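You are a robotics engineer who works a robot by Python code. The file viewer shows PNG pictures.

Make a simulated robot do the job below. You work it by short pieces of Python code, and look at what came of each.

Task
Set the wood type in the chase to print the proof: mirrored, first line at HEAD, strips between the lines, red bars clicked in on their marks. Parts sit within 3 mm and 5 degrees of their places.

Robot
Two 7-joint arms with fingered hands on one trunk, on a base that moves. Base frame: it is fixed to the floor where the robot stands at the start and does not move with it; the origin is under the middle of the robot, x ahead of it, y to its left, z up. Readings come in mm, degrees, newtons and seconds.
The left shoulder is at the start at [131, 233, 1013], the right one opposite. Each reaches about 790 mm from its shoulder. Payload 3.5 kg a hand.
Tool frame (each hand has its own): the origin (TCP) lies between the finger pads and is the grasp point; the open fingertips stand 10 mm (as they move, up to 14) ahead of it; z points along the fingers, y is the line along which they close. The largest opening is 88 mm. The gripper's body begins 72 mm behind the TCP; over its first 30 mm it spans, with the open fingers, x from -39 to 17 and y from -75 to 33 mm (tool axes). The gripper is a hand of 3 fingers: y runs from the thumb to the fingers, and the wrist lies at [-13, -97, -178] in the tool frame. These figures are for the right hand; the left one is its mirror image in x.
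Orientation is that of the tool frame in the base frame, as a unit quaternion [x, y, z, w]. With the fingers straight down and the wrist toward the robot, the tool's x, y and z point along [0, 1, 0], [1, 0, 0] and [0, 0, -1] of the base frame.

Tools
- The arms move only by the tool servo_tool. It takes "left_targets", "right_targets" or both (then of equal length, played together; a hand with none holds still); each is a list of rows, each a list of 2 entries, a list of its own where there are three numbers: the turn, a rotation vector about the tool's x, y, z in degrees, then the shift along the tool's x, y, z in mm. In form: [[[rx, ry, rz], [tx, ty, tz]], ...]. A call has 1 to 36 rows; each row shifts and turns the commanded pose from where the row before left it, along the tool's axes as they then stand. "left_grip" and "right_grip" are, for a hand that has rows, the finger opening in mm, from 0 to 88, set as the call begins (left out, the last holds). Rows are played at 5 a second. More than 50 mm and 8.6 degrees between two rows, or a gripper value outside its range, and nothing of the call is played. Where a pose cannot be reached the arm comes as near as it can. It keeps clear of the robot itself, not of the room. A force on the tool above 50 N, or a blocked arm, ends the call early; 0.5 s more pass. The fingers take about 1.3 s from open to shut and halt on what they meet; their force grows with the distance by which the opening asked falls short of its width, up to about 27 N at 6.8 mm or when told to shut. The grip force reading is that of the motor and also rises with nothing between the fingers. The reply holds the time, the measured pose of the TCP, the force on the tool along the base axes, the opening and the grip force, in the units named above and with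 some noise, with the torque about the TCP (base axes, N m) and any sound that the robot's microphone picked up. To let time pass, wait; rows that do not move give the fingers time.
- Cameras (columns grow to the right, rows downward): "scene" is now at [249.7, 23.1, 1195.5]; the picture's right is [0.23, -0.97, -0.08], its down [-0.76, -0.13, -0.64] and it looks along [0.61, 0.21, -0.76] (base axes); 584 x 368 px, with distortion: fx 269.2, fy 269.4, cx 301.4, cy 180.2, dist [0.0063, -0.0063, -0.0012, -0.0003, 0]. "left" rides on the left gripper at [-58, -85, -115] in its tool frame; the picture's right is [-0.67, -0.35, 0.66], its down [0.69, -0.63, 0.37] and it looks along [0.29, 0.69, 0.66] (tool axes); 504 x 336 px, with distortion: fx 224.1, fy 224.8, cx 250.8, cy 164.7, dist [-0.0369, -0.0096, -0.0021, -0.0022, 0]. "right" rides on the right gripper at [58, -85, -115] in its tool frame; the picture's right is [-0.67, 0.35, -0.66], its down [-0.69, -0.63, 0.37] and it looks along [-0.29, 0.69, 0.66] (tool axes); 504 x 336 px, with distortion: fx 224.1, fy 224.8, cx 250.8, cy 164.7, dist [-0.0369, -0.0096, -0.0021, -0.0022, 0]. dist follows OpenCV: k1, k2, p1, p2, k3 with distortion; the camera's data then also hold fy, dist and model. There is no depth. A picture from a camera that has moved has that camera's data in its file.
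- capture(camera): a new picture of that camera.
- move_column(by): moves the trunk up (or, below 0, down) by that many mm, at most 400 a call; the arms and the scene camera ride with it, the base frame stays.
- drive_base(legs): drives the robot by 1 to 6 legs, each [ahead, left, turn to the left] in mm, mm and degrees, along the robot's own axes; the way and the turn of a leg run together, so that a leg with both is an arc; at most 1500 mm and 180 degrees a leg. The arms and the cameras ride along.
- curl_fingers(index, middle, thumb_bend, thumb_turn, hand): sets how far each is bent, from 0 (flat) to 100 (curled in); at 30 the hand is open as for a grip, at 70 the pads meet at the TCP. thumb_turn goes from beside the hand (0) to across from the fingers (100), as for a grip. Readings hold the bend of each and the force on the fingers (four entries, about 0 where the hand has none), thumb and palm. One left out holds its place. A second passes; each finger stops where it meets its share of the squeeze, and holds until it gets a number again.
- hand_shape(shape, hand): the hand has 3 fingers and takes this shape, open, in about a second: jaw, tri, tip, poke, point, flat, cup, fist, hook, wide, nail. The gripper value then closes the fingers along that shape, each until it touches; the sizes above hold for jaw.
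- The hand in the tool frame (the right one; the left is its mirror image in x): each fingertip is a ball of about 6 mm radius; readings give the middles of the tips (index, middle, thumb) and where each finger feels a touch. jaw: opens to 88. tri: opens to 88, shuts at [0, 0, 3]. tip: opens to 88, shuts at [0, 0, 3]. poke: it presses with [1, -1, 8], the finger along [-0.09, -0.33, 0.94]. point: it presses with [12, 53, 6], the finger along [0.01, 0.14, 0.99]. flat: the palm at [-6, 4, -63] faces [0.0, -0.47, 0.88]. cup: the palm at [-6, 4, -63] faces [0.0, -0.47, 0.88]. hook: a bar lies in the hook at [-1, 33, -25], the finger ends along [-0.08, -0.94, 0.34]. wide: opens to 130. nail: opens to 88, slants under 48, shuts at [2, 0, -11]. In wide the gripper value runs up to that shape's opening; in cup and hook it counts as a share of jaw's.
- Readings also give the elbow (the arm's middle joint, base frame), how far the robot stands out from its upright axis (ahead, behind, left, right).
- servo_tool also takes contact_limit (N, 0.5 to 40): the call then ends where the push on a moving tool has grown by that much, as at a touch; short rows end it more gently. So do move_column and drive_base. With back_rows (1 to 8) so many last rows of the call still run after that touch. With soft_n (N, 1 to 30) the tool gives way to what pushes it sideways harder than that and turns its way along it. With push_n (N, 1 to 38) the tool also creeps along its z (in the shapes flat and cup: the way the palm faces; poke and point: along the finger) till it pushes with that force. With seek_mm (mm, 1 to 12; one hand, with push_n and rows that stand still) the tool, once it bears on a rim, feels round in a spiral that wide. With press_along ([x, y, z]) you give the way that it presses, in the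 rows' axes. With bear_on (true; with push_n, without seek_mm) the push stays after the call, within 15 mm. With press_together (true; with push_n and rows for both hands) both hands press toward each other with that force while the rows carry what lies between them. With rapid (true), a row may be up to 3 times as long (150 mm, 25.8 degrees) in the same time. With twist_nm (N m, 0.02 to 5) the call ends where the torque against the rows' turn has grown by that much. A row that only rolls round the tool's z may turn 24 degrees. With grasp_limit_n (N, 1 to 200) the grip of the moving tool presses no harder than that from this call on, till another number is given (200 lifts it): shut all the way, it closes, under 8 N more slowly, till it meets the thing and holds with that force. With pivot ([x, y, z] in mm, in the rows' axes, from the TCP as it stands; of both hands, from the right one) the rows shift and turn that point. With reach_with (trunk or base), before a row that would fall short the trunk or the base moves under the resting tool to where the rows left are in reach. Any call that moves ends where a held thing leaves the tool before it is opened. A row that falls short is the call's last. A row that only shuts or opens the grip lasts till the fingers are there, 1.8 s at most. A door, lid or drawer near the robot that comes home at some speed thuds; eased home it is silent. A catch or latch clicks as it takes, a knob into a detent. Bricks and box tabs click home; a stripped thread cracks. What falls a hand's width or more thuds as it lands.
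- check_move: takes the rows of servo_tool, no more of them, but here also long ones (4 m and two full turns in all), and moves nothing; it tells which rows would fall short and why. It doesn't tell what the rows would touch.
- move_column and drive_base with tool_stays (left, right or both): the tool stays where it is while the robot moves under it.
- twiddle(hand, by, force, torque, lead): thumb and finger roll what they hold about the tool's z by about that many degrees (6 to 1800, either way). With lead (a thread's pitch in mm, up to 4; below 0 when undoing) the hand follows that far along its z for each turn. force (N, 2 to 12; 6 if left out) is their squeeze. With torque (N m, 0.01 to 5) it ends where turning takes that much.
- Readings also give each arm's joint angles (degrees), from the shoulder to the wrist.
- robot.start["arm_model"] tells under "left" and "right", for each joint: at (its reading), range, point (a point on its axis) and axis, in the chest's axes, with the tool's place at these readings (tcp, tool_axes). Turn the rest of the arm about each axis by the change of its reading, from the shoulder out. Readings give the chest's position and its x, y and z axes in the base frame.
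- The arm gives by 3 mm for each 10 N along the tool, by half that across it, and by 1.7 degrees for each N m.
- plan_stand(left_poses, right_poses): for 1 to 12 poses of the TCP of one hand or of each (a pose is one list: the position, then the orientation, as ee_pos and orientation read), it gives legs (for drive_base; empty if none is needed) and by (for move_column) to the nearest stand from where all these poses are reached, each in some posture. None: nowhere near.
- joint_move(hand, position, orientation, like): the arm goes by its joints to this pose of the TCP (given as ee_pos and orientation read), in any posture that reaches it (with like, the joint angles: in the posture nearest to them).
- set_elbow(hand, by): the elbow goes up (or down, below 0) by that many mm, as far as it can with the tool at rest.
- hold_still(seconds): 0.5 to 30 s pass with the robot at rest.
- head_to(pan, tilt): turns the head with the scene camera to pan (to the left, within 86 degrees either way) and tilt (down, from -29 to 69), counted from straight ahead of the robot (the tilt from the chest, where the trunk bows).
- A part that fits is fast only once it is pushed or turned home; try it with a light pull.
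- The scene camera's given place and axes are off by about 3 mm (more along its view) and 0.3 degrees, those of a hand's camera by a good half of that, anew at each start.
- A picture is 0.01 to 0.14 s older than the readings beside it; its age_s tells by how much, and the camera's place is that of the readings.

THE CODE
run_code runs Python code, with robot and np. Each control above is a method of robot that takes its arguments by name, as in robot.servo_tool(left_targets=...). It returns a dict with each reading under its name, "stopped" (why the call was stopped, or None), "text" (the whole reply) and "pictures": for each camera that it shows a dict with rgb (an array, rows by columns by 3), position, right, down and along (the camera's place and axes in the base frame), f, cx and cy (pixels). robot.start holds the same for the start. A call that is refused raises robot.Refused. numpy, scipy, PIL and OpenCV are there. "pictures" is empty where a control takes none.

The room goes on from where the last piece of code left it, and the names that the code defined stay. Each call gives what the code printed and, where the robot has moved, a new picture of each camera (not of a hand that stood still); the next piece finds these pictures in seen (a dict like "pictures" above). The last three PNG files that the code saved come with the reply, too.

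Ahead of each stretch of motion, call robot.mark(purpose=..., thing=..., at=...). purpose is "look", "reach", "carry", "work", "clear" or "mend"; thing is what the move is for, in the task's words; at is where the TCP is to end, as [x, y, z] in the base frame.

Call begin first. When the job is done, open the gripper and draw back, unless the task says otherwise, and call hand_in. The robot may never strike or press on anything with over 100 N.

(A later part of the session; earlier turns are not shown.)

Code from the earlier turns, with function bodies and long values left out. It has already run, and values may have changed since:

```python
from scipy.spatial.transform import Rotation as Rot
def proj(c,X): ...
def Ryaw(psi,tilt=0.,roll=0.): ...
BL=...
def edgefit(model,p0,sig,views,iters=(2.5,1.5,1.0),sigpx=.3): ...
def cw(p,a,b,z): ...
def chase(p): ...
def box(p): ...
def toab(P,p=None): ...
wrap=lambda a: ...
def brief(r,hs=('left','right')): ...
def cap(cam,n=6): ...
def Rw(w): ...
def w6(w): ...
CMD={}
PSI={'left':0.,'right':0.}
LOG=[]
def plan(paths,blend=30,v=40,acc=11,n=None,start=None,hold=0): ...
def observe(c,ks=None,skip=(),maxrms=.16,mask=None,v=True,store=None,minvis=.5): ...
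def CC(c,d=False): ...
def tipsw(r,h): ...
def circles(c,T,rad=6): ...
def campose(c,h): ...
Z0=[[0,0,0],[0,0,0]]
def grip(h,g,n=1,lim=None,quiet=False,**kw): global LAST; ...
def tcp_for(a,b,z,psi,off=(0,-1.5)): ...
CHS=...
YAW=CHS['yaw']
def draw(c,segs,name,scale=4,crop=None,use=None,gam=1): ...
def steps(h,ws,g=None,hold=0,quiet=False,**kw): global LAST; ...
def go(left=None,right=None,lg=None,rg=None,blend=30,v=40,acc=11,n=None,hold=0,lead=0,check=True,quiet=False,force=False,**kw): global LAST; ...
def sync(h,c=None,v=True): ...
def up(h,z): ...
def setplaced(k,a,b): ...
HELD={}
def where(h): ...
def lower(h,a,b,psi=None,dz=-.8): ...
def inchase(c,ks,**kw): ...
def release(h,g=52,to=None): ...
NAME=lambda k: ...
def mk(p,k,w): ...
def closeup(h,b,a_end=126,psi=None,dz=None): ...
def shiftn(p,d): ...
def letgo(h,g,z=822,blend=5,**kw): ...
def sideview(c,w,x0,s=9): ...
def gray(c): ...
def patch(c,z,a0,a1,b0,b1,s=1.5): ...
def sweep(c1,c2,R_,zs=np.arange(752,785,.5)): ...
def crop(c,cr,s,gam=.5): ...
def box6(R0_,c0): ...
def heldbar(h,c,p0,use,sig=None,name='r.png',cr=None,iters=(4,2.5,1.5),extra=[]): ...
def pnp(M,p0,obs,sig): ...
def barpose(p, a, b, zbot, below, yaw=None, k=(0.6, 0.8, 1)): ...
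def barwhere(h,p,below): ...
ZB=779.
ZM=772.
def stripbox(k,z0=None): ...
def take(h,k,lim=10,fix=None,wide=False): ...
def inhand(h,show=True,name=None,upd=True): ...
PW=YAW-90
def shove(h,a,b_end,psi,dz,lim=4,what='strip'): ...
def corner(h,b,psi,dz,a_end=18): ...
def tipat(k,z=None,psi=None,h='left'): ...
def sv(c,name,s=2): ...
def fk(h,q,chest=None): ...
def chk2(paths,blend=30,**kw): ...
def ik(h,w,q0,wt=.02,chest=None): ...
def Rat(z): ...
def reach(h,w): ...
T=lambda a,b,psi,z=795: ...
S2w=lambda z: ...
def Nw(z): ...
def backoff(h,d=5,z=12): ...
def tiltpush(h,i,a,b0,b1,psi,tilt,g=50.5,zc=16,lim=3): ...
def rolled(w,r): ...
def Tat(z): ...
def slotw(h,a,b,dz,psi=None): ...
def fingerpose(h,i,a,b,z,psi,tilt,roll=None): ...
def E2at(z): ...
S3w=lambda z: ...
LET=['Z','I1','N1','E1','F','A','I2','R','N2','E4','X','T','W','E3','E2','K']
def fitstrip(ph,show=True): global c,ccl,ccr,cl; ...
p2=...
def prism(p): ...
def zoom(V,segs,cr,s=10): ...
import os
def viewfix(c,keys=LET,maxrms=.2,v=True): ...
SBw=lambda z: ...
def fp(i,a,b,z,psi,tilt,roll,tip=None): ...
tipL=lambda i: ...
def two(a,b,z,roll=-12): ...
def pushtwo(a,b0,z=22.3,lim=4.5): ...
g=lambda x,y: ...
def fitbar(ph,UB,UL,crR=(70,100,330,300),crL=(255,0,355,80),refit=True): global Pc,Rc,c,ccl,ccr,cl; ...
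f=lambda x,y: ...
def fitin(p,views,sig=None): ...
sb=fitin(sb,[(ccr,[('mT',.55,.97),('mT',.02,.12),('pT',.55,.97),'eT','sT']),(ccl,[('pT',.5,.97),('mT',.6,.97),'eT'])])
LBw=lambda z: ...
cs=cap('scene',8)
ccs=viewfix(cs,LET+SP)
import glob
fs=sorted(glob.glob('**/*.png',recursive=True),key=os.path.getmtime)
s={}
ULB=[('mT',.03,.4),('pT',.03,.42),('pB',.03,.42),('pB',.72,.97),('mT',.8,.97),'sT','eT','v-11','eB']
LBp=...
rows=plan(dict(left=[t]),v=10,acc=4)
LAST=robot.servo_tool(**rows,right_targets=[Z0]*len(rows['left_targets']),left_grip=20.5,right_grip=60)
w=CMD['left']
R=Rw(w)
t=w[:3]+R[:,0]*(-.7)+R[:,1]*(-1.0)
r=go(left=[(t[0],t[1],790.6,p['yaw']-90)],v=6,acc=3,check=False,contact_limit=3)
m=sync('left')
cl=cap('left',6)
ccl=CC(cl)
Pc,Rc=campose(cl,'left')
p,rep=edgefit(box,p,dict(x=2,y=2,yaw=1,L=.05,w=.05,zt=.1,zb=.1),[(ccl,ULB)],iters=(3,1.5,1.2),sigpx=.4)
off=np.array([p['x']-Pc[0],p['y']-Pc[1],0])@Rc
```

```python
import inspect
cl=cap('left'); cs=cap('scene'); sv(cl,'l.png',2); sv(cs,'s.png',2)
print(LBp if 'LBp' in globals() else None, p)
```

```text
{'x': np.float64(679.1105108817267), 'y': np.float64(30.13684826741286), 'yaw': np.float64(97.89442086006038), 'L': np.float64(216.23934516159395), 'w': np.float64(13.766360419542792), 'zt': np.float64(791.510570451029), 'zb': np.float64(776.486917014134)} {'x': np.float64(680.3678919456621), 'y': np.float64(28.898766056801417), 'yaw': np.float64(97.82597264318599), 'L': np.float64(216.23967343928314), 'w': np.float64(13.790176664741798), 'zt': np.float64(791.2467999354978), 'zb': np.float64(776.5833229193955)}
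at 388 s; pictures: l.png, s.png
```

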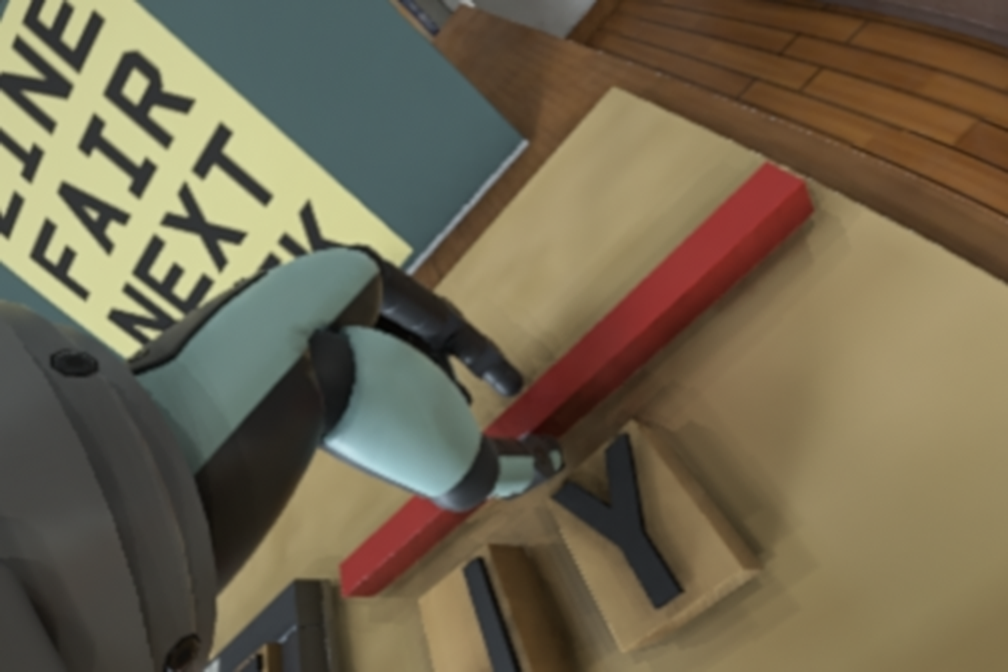

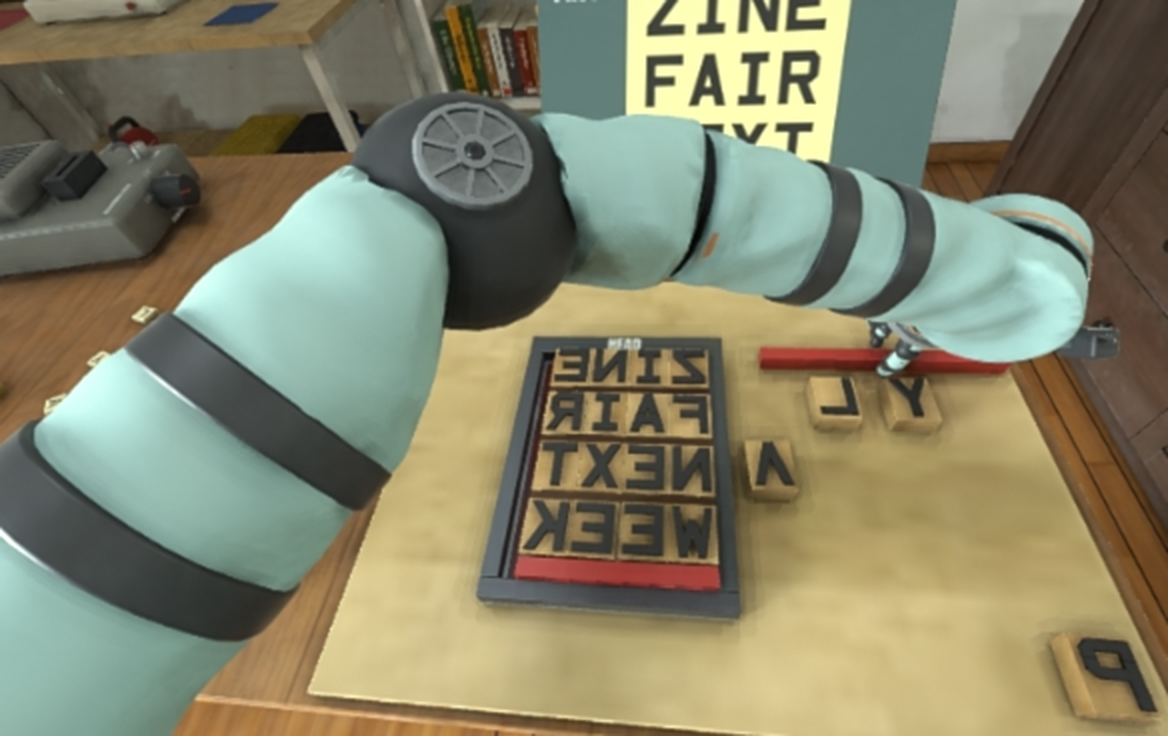

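```python
w=CMD['left'].copy(); w[2]-=1.5
mk('reach','LB',w)
steps('left',[w],quiet=True)
grip('left',0,lim=12)
m=sync('left')
HELD['left']=dict(k='LB',off=(0,-1),hz=m[2]-ZM)
print(HELD, tipsw(LAST,'left').round(1))
cl=cap('left'); sv(cl,'l.png',2)
```

```text
t 390.0 stopped: None
  left [680.   29.4 790. ] psi 8.03 tilt [-0.25  0.06] F [-0.2, 1.1, -0.7] gap 11.3 gf 12.5 ff [9.4, 0.0, 0.0, 0.1, 9.6, 0.1] tips [[-2.5, 9.6, 3.2], [7.3, -3.1, -43.9], [0.4, -11.8, 1.6]] q [124.6, 12.4, -102.7, 66.9, 97.2, -80.0, 120.0]
  >> left_mean force: [-0.25, 0.01, -0.13]
  >> left_touch: [[-2.0, 6.7, 2.7], -, [-0.1, -7.3, 2.0]]
  >> right_mean force: [-0.05, 0.14, -0.12]
sync left [679.6   28.83 789.62   8.01  -0.12   0.17] cam-ee [-0.8  -1.15 -0.76] meas-cmd [-1.77 -0.58 -0.96  0.11  0.09  0.11]
{'right': {'k': 'SB', 'off': (0, -1), 'hz': np.float64(18.442870714652486)}, 'left': {'k': 'LB', 'off': (0, -1), 'hz': np.float64(17.621726298730437)}} [[689.9  28.3 786.8]
 [675.7  36.1 833.9]
 [668.3  28.2 788.3]]
at 390 s; pictures: scene, left, l.png
```

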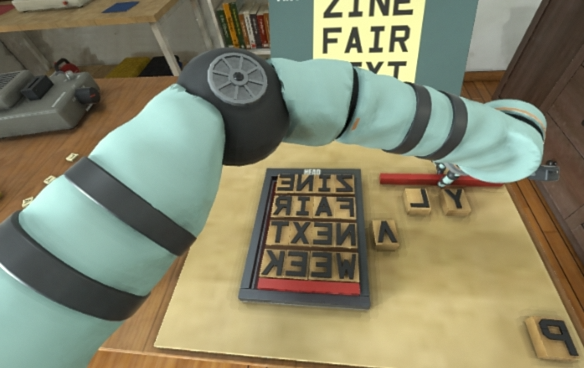

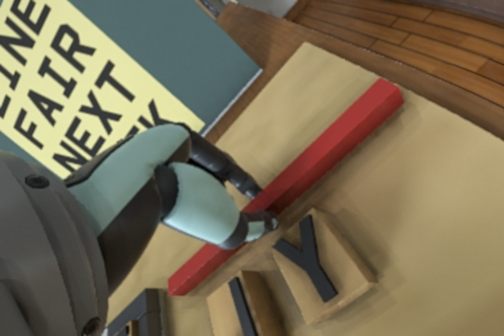

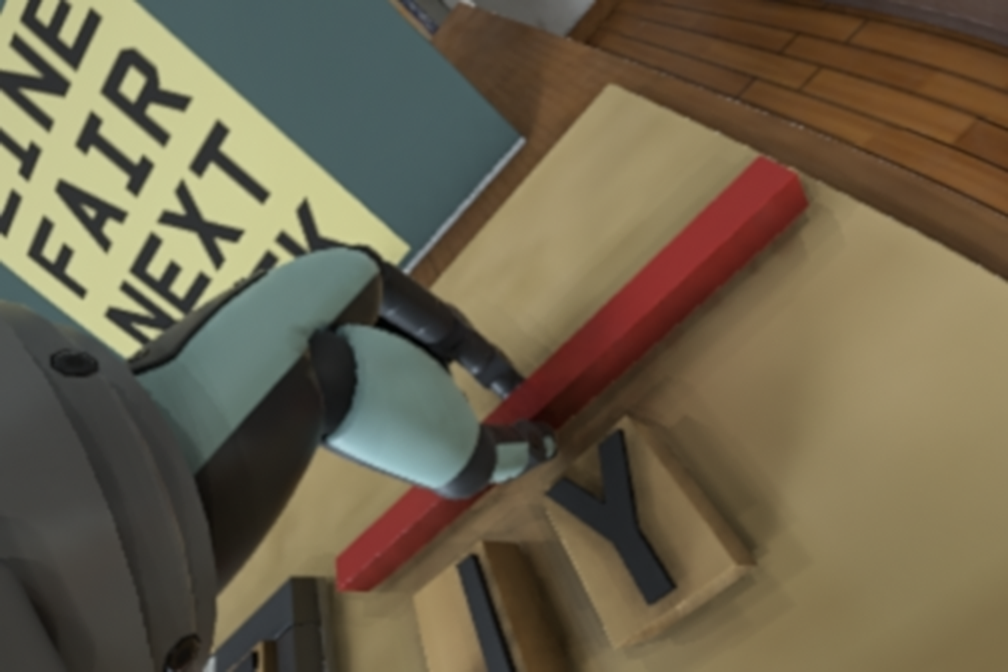

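```python
HV=tcp_for(152.3,108.7,ZB+HELD['left']['hz']+34,PW,(0,-1.1)); print(HV)
w1=up('left',835)
print(chk2({'left':[w1,(HV[0],HV[1],848,PW),HV]},25))
mk('carry','LB',HV)
go(left=[w1],v=30,acc=8)
cl=cap('left'); sv(cl,'l.png',2)
```

```text
(np.float64(525.4564423938816), np.float64(318.9521290356817), np.float64(830.6217262987304), np.float64(-81.54981133429045))
(16, ['every row is in reach'])
t 391.5 stopped: None
  left [679.9  31.2 835.6] psi 8.03 tilt [0.32 0.02] F [0.5, -0.6, -0.9] gap 11.0 gf 12.4 ff [10.4, 0.0, 0.0, 0.0, 10.3, 0.0] tips [[-2.5, 9.6, 3.2], [6.6, -2.8, -48.1], [0.4, -11.8, 1.6]] q [128.2, 14.9, -99.7, 67.5, 102.1, -83.7, 117.5]
  >> left_touch: [[-1.3, 6.6, 3.2], -, [-0.5, -7.7, 2.3]]
   rows 5
at 391 s; pictures: scene, left, l.png
```

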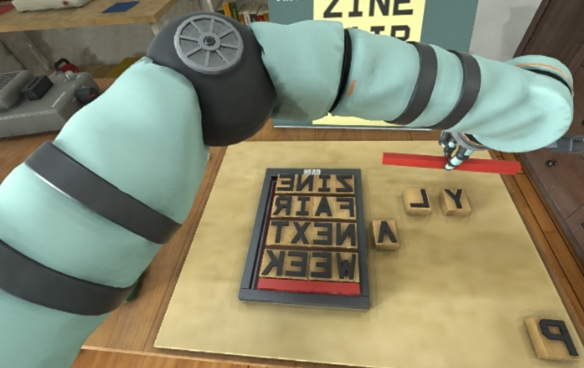

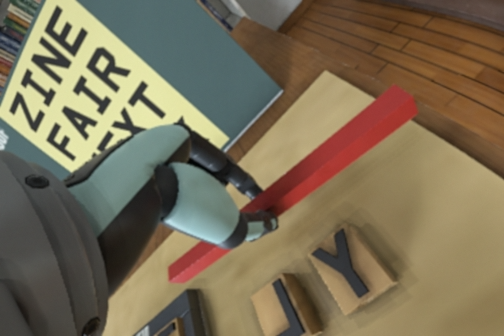

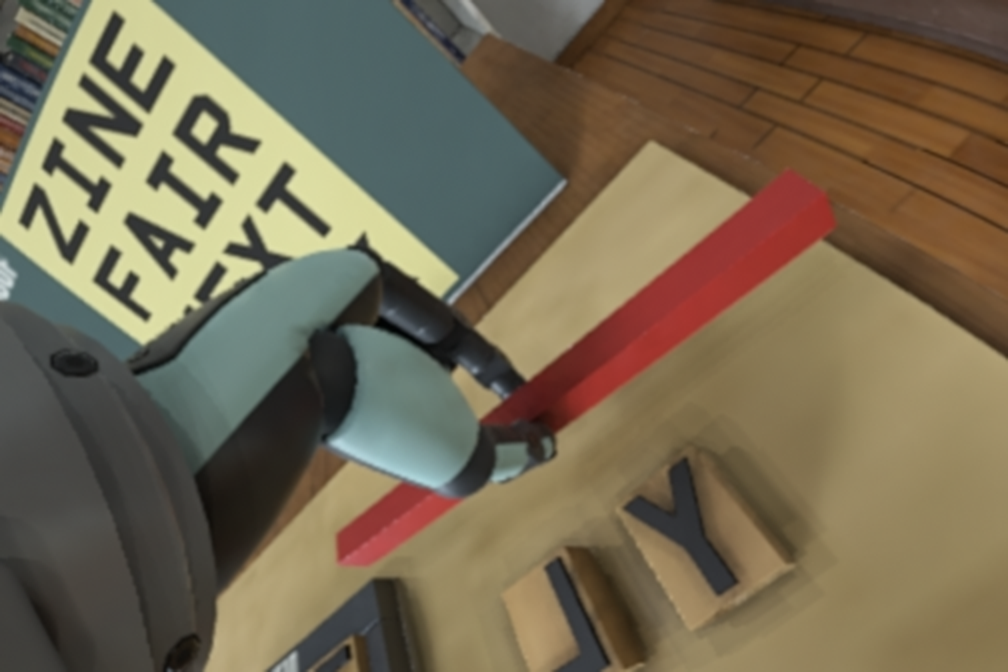

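```python
sync('left')
cs=cap('scene')
P,R=campose(cl,'left'); M=box6(R,P); V=CC(cl)
h2=lambda u,v:np.array([u/2-.25,v/2-.25])
obs=[(V,'L+-',0,h2(789,170)),(V,'L--',0,h2(828,195)),(V,'L-+',0,h2(836,227)),(V,'L+-',1,h2(337,535)),(V,'L--',1,h2(340,563)),(V,'L-+',1,h2(365,567))]
p0=dict(x=0,y=-1.1,z=6,rx=0,ry=0,rz=0,L=216,w=13.8,h=15.5)
p1=pnp(M,p0,obs,dict(L=.3,w=.1,h=.3,y=.6,z=2,rx=5)); print({k:round(float(v),2) for k,v in p1.items()})
draw(V,M(p1),'a.png',4,(150,70,440,300),gam=.7)
S=CC(cs); draw(S,M(p1),'b.png',6,(370,130,540,190),gam=.7)
print(ULB)
```

```text
sync left [679.89  30.94 834.82   7.92   0.31   0.1 ] cam-ee [-0.03 -0.51 -1.55] meas-cmd [ 0.29  2.12 -0.18 -0.09  0.31  0.1 ]
{'x': 0.6, 'y': -0.24, 'z': 5.29, 'rx': 1.12, 'ry': -0.74, 'rz': 6.33, 'L': 215.97, 'w': 13.77, 'h': 15.08}
[('mT', 0.03, 0.4), ('pT', 0.03, 0.42), ('pB', 0.03, 0.42), ('pB', 0.72, 0.97), ('mT', 0.8, 0.97), 'sT', 'eT', 'v-11', 'eB']
at 391 s; pictures: a.png, b.png
```

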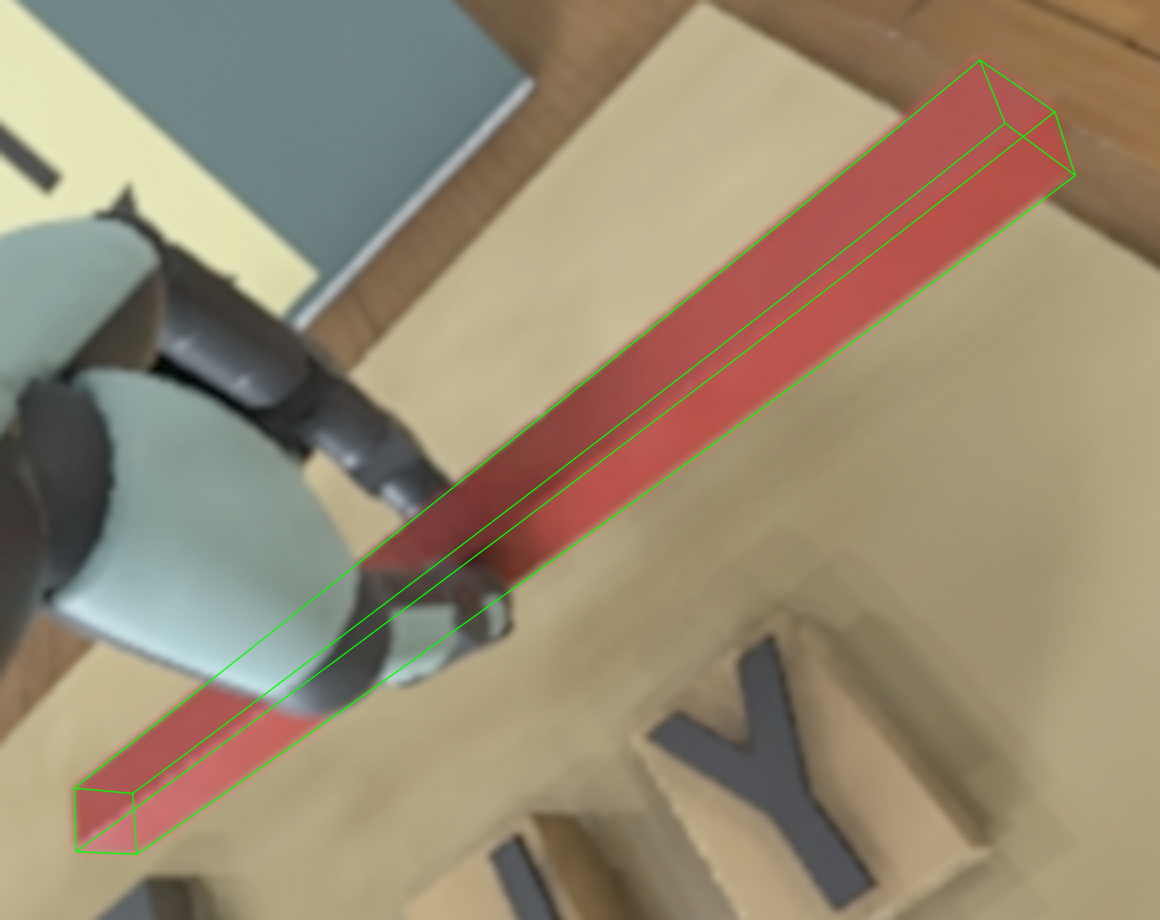

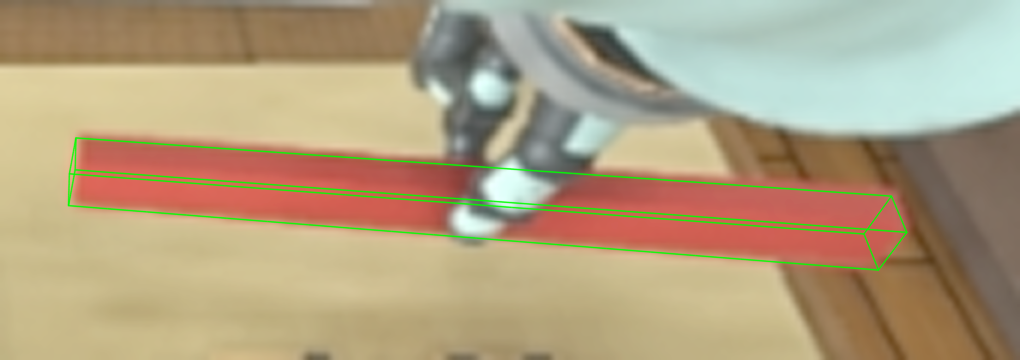

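```python
UL=[('L+-',.03,.40),('L+-',.8,.97),('L-+',.03,.42),('L-+',.78,.97),('L--',.03,.3),('L--',.82,.97),'W--','H--','W+-' ]
s=M(p1)
for k in ['W--','W-+','W+-','W++','H--','H-+','H+-','H++']: print(k,proj(V,np.array(s[k])).round(0).tolist())
```

```text
W-- [[413.0, 97.0], [394.0, 85.0]]
W-+ [[418.0, 113.0], [401.0, 100.0]]
W+- [[169.0, 282.0], [168.0, 267.0]]
W++ [[184.0, 283.0], [183.0, 268.0]]
H-- [[413.0, 97.0], [418.0, 113.0]]
H-+ [[394.0, 85.0], [401.0, 100.0]]
H+- [[169.0, 282.0], [184.0, 283.0]]
H++ [[168.0, 267.0], [183.0, 268.0]]
at 391 s; pictures: none, as the robot has not moved
```

```python
UL=[('L+-',.03,.40),('L+-',.8,.97),('L-+',.03,.42),('L-+',.78,.97),'W--','H--','W+-','H+-']
ph=heldbar('left',cl,p1,UL,sig=dict(L=.3,w=.1,h=.3,rx=3,y=.6,z=2),name='a.png',iters=(2,1.5,1))
BELOW=19.8-ph['h']/2
HV=barpose(ph,152.3,108.7,ZB+33,BELOW,yaw=PW,k=(.6,.8,1)); print(HV.round(2))
mid=HV.copy(); mid[2]=848
a0=CMD['left']; q1=a0+(mid-a0)*.25; q1[2]=848
q2=a0+(mid-a0)*.85; q2[2]=848
print(chk2({'left':[q1,q2,HV]},40))
```

```text
{'x': 0.2, 'y': 0.13, 'z': 5.26, 'rx': 1.63, 'ry': -0.5, 'rz': 6.07, 'L': 215.96, 'w': 13.73, 'h': 15.05} ['0:L+- n16 +0.00/0.13', '0:L+- n6 +0.02/0.07', '0:L-+ n16 -0.05/0.13', '0:L-+ n7 +0.02/0.09', '0:W-- n3 +0.00/0.24', '0:H-- n2 -0.17/0.11', '0:W+- n2 +0.13/0.11', '0:H+- n2 +0.19/0.05']
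[525.02 320.19 829.53 -75.48  -1.     0.35]
(14, ['every row is in reach'])
at 391 s; pictures: scene, a.png
```

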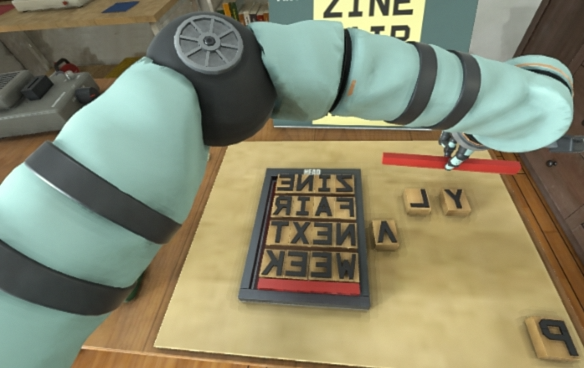

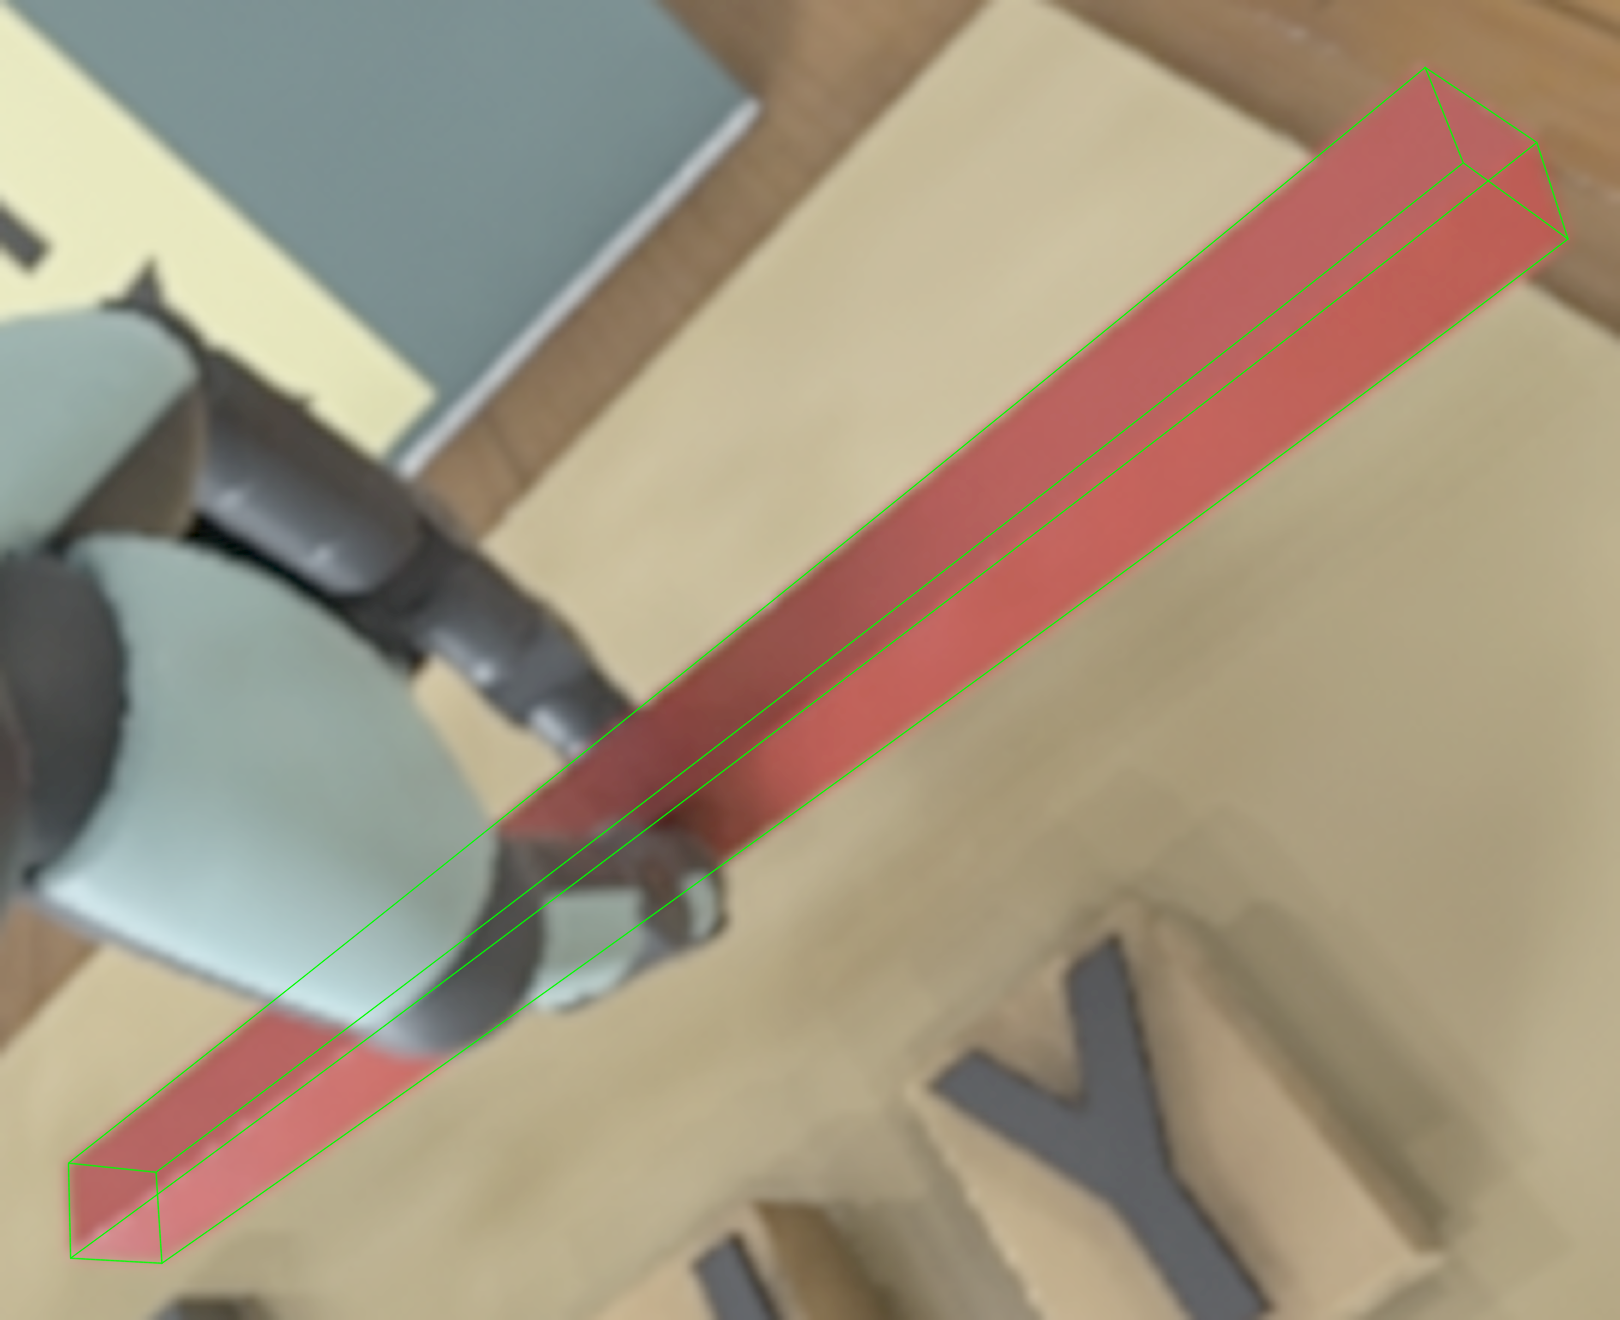

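```python
mk('carry','LB',HV)
go(left=[q1,q2,HV],blend=40,v=30,acc=7)
sync('left')
cl=cap('left'); cs=cap('scene'); sv(cl,'l.png',2); sv(cs,'s.png',2)
```

```text
t 395.4 stopped: None
  left [526.8 321.  828.3] psi -75.76 tilt [-1.12  0.67] F [0.3, 0.2, -1.2] gap 11.2 gf 11.7 ff [10.8, 0.1, 0.0, 0.0, 10.9, 0.1] tips [[-1.1, 10.0, 3.3], [6.6, -1.5, -49.0], [-1.6, -10.6, 2.3]] q [106.2, 90.3, -89.5, 126.6, 124.7, -45.5, -15.2]
  >> left_touch: [[-1.1, 7.2, 2.5], -, [-0.8, -6.8, 2.2]]
   rows 15
sync left [526.74 321.01 827.93 -75.59  -0.99   0.76] cam-ee [-0.12  0.02 -0.75] meas-cmd [ 1.72  0.82 -1.61 -0.12  0.01  0.41]
at 395 s; pictures: scene, left, l.png, s.png
```

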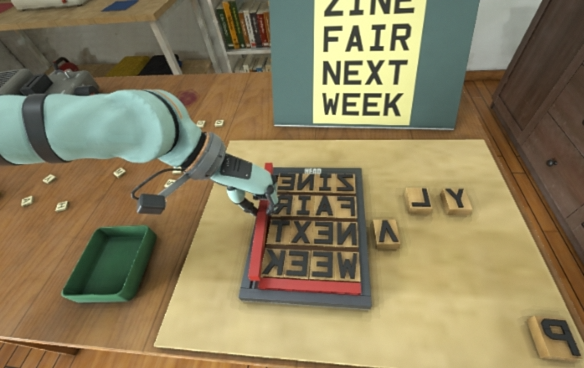

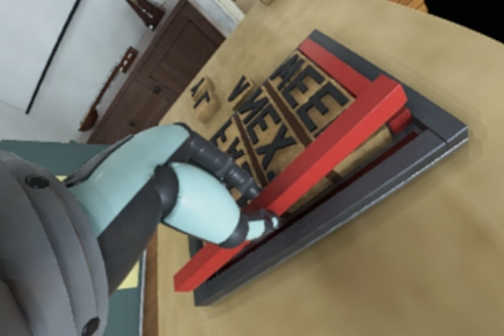

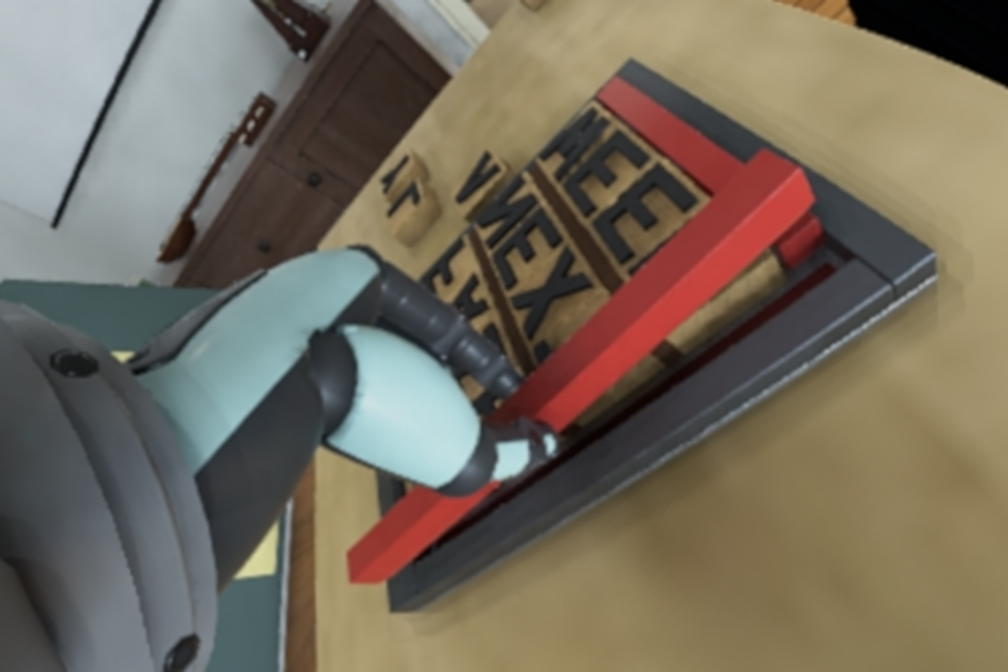

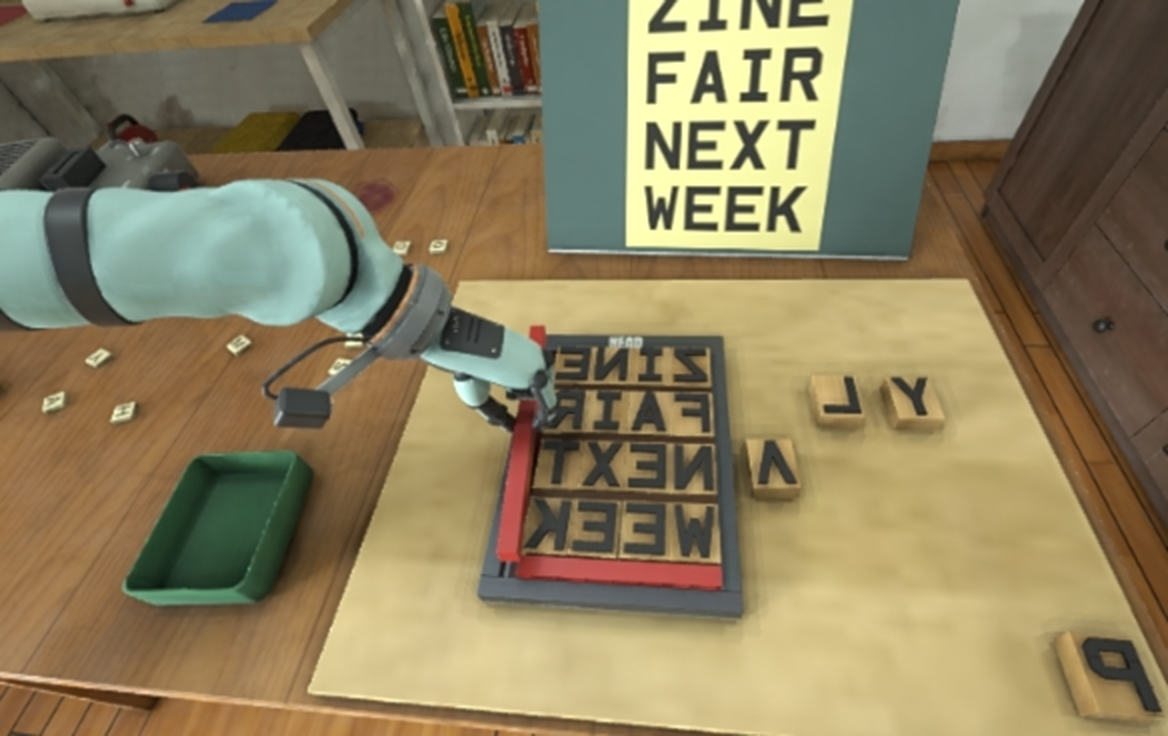

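```python
P,R=campose(cl,'left'); M=box6(R,P); V=CC(cl)
obs=[(V,'L+-',0,h2(765,148)),(V,'L--',0,h2(805,172)),(V,'L-+',0,h2(815,203)),(V,'L+-',1,h2(347,553)),(V,'L--',1,h2(351,583)),(V,'L-+',1,h2(378,584))]
p0=dict(ph); p0['rz']=0
p1=pnp(M,p0,obs,dict(L=.3,w=.1,h=.3,y=.6,z=2,rx=5)); print({k:round(float(v),2) for k,v in p1.items()})
ph=heldbar('left',cl,p1,UL,sig=dict(L=.3,w=.1,h=.3,rx=3,y=.6,z=2),name='a.png',iters=(2,1.5,1))
Vf=viewfix(cl); Sf=viewfix(cs)
draw(Vf,chase(CHS),'b.png',4,(170,20,490,320),gam=.6)
draw(Sf,{**chase(CHS),**M(ph)},'c.png',7,(230,155,380,315),gam=.7)
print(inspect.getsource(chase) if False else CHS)
```

```text
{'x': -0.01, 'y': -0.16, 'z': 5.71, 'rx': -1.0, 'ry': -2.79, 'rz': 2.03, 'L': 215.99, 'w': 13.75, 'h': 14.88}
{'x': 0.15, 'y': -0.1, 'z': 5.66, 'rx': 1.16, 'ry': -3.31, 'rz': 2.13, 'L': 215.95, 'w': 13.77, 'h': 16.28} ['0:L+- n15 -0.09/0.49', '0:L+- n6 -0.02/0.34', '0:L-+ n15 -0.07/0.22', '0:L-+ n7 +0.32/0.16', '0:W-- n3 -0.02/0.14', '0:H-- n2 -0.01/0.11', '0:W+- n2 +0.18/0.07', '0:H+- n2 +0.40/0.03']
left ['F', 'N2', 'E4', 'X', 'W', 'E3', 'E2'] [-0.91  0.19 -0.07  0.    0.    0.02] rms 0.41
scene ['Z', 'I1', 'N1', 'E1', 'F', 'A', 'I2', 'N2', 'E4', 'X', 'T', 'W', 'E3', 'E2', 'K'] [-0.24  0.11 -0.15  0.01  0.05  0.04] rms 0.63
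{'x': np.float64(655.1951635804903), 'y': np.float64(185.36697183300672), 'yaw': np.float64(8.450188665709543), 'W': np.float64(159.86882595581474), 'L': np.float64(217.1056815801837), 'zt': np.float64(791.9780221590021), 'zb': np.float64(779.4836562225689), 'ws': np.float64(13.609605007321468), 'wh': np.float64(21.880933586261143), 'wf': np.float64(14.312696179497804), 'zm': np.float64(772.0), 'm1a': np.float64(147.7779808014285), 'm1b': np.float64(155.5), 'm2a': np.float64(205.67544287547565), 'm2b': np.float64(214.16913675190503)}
at 395 s; pictures: a.png, b.png, c.png
```

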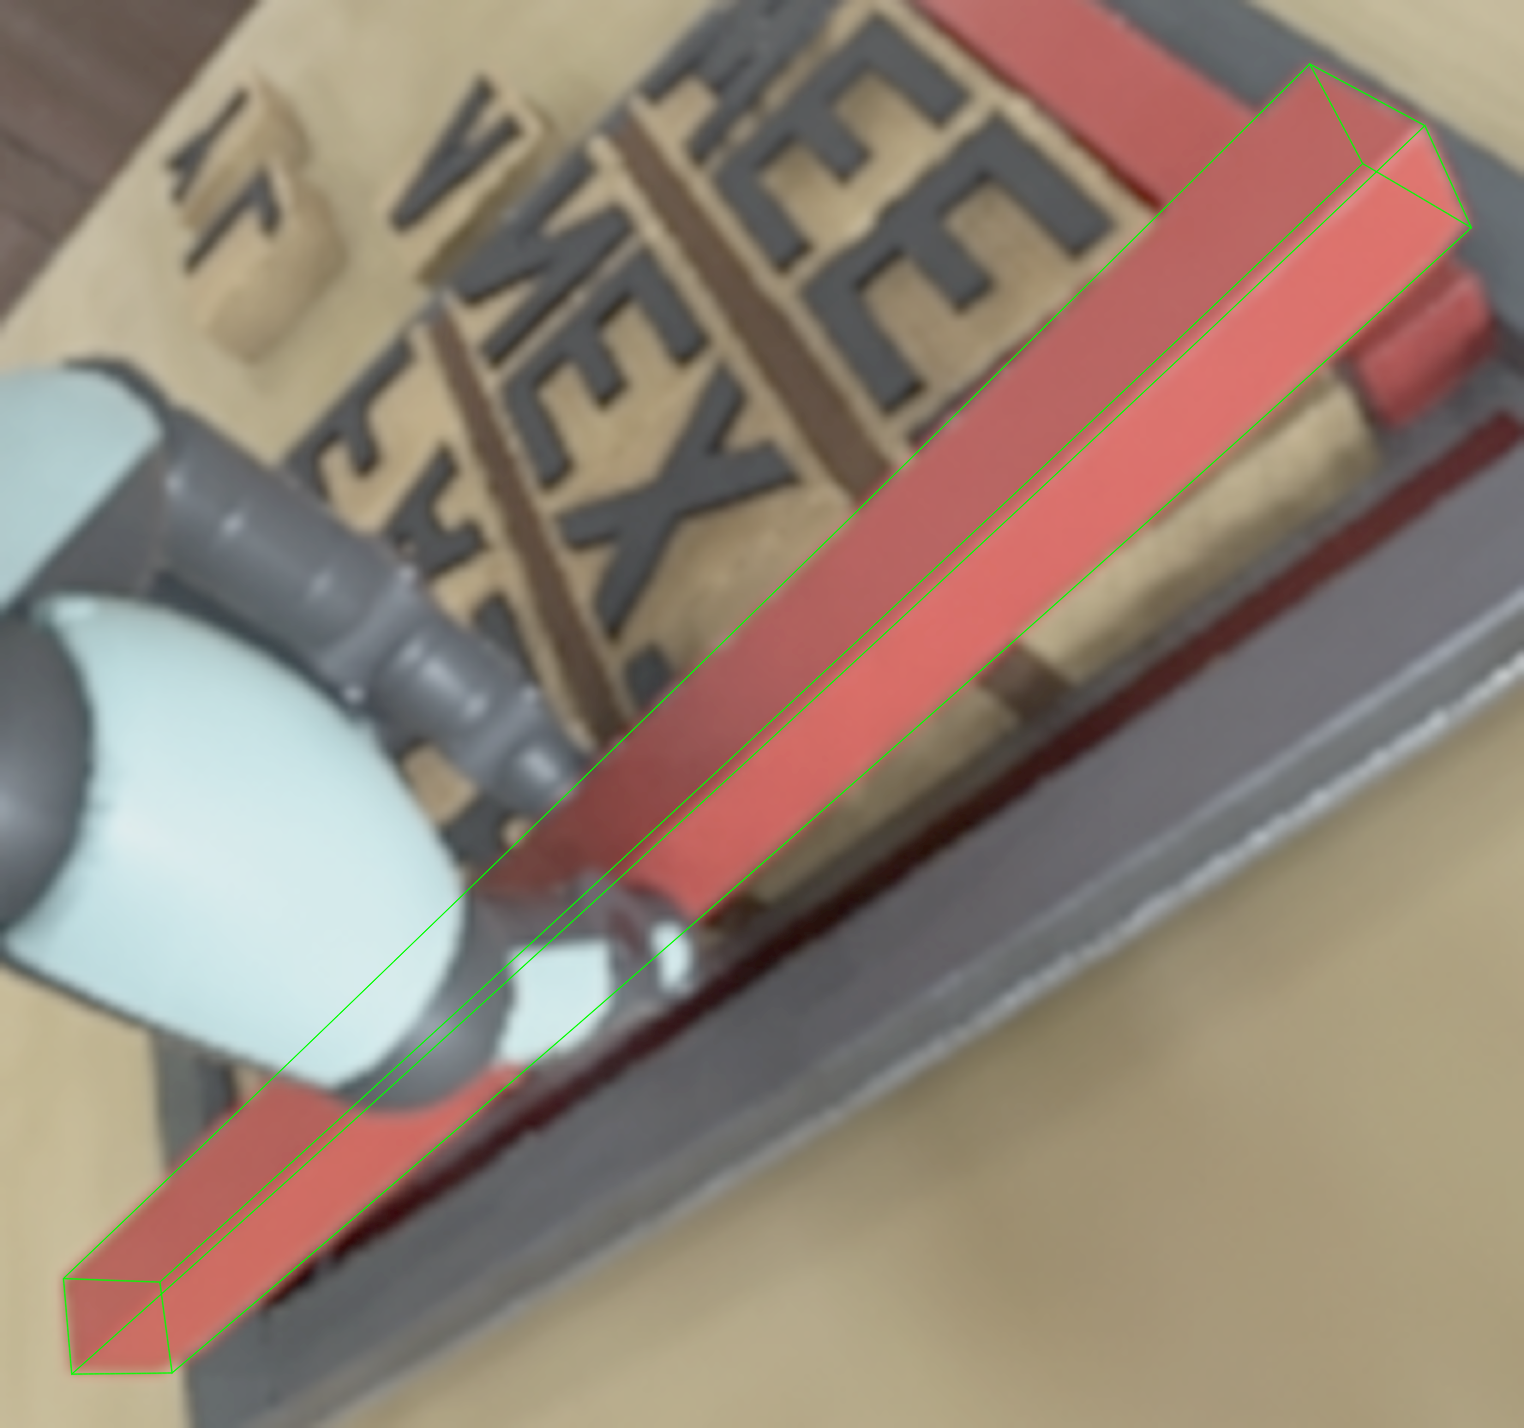

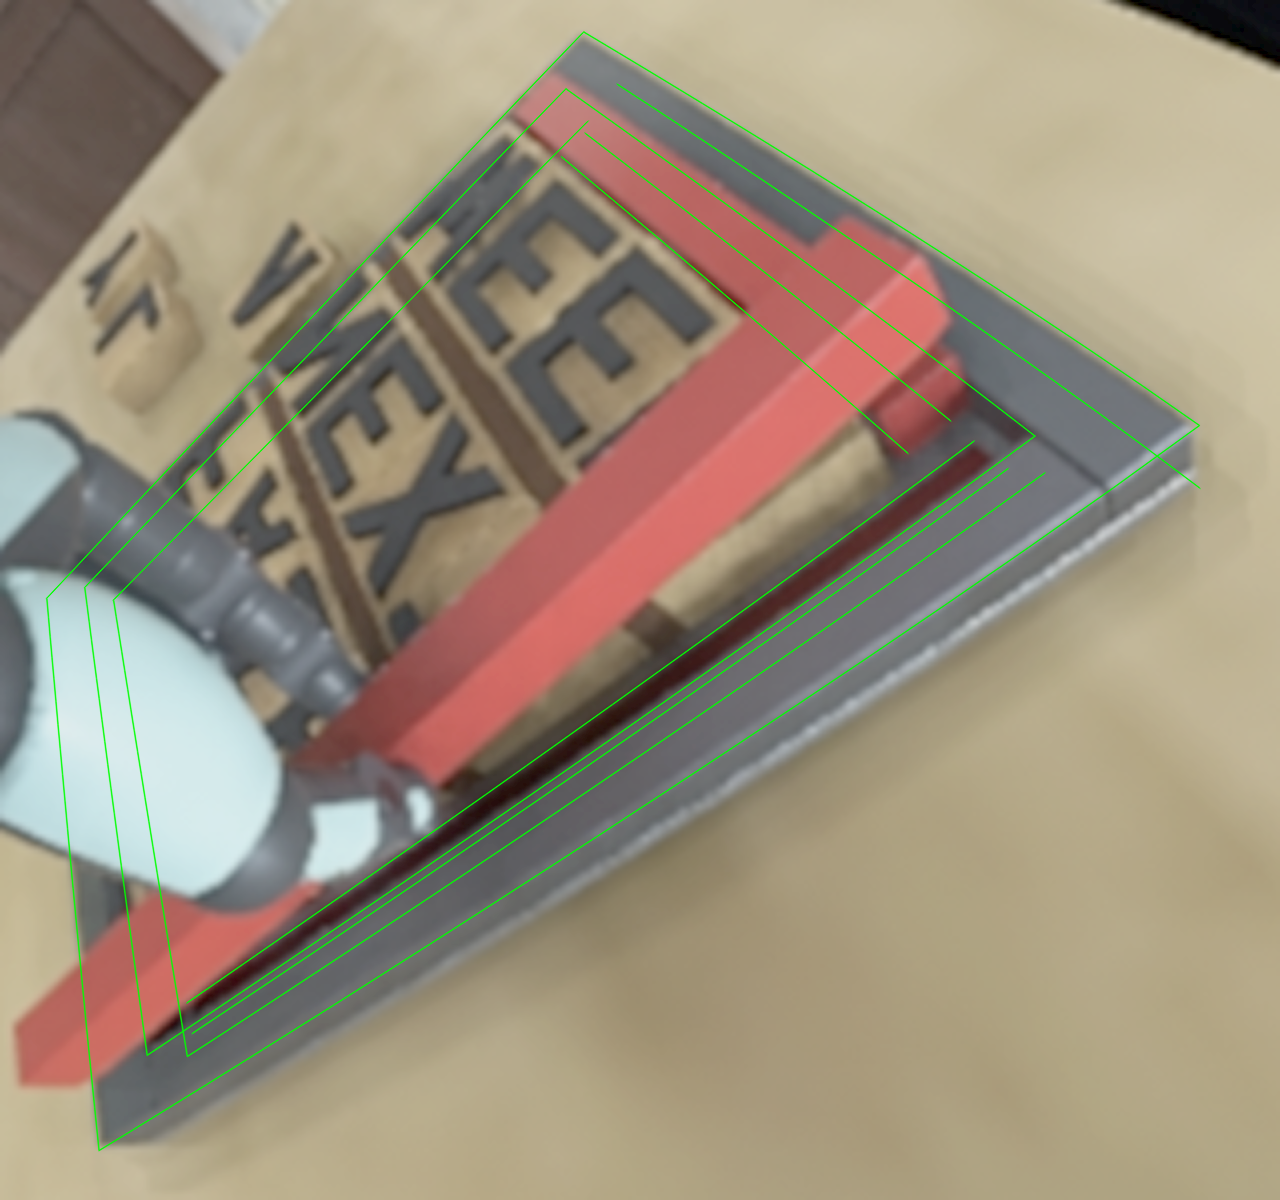

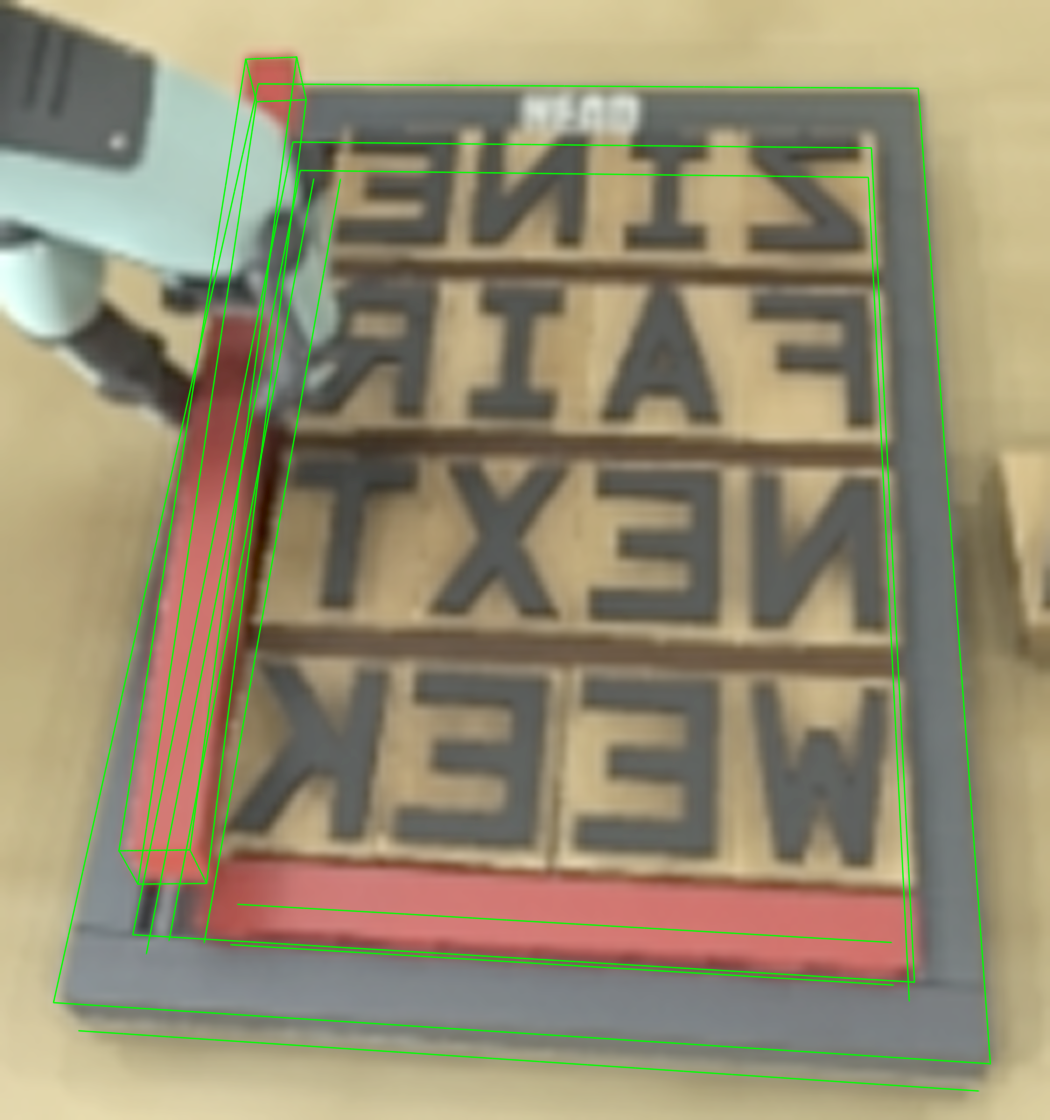

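```python
RC=Ryaw(PW)
def worldbar(p_init,Vf,Sf,US,name=None,iters=(2.5,1.5,1),UL_=None):
    c0=cw(CHS,152.3,108.5,ZB); Mw=box6(RC,c0)
    p,rep=edgefit(Mw,p_init,dict(L=.3,w=.1,h=.2,rx=3),[(Vf,UL_ or UL),(Sf,US)],iters=iters,sigpx=.4)
    print({k:round(float(v),2) for k,v in p.items()},rep); s=Mw(p)
    for nm,i in(('foot end',0),('head end',1)):
        B=(s['L++'][i]+s['L-+'][i])/2+Mw.R[:,2]*(19.8-p['h']); T=(s['L+-'][i]+s['L--'][i])/2
        print(nm,'foot ab',toab(B).round(1),'z',round(B[2]-ZB,1),' top ab',toab(T).round(1),'z',round(T[2]-ZB,1))
    return p,Mw
def tochase(M,p):
    M(p); Rr=RC.T@M.R; rv=np.degrees(Rot.from_matrix(Rr).as_rotvec()); t=RC.T@(M.o-cw(CHS,152.3,108.5,ZB))
    return dict(x=t[0],y=t[1],z=t[2],rx=rv[0],ry=rv[1],rz=rv[2],L=p['L'],w=p['w'],h=15.7)
pw=tochase(M,ph); print({k:round(float(v),2) for k,v in pw.items()})
US=[('L--',.03,.4),('L+-',.03,.4),'W+-','W-+',('L--',.9,.98),('L++',.92,.98)]
pw,Mw=worldbar(pw,Vf,Sf,US)
draw(Sf,Mw(pw),'c.png',9,(235,158,300,300),gam=.7); draw(Vf,Mw(pw),'a.png',4,(160,60,420,305),gam=.7)
```

```text
{'x': 1.54, 'y': -0.8, 'z': -42.89, 'rx': 0.06, 'ry': -2.54, 'rz': -3.8, 'L': 215.95, 'w': 13.77, 'h': 15.7}
{'x': 1.9, 'y': -0.62, 'z': -43.48, 'rx': 4.05, 'ry': -2.33, 'rz': -3.97, 'L': 215.85, 'w': 13.83, 'h': 15.93} ['0:L+- n15 -0.16/0.49', '0:L+- n6 -0.13/0.32', '0:L-+ n15 -0.08/0.28', '0:L-+ n7 +0.12/0.20', '0:W-- n2 -0.08/0.09', '0:H-- n3 +0.03/0.24', '0:W+- n2 +0.02/0.40', '0:H+- n1 +0.15/0.00', '1:L-- n8 +0.03/0.12', '1:L+- n10 -0.05/0.13', '1:W+- n2 -0.11/0.05', '1:W-+ n2 +0.20/0.04', '1:L-- n1 -0.20/0.00', '1:L++ n1 +0.49/0.00']
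foot end foot ab [146.1 214.7] z 35.8  top ab [144.8 213.8] z 55.5
head end foot ab [161.3  -0.5] z 27.6  top ab [160.   -1.3] z 47.3
at 395 s; pictures: c.png, a.png
```

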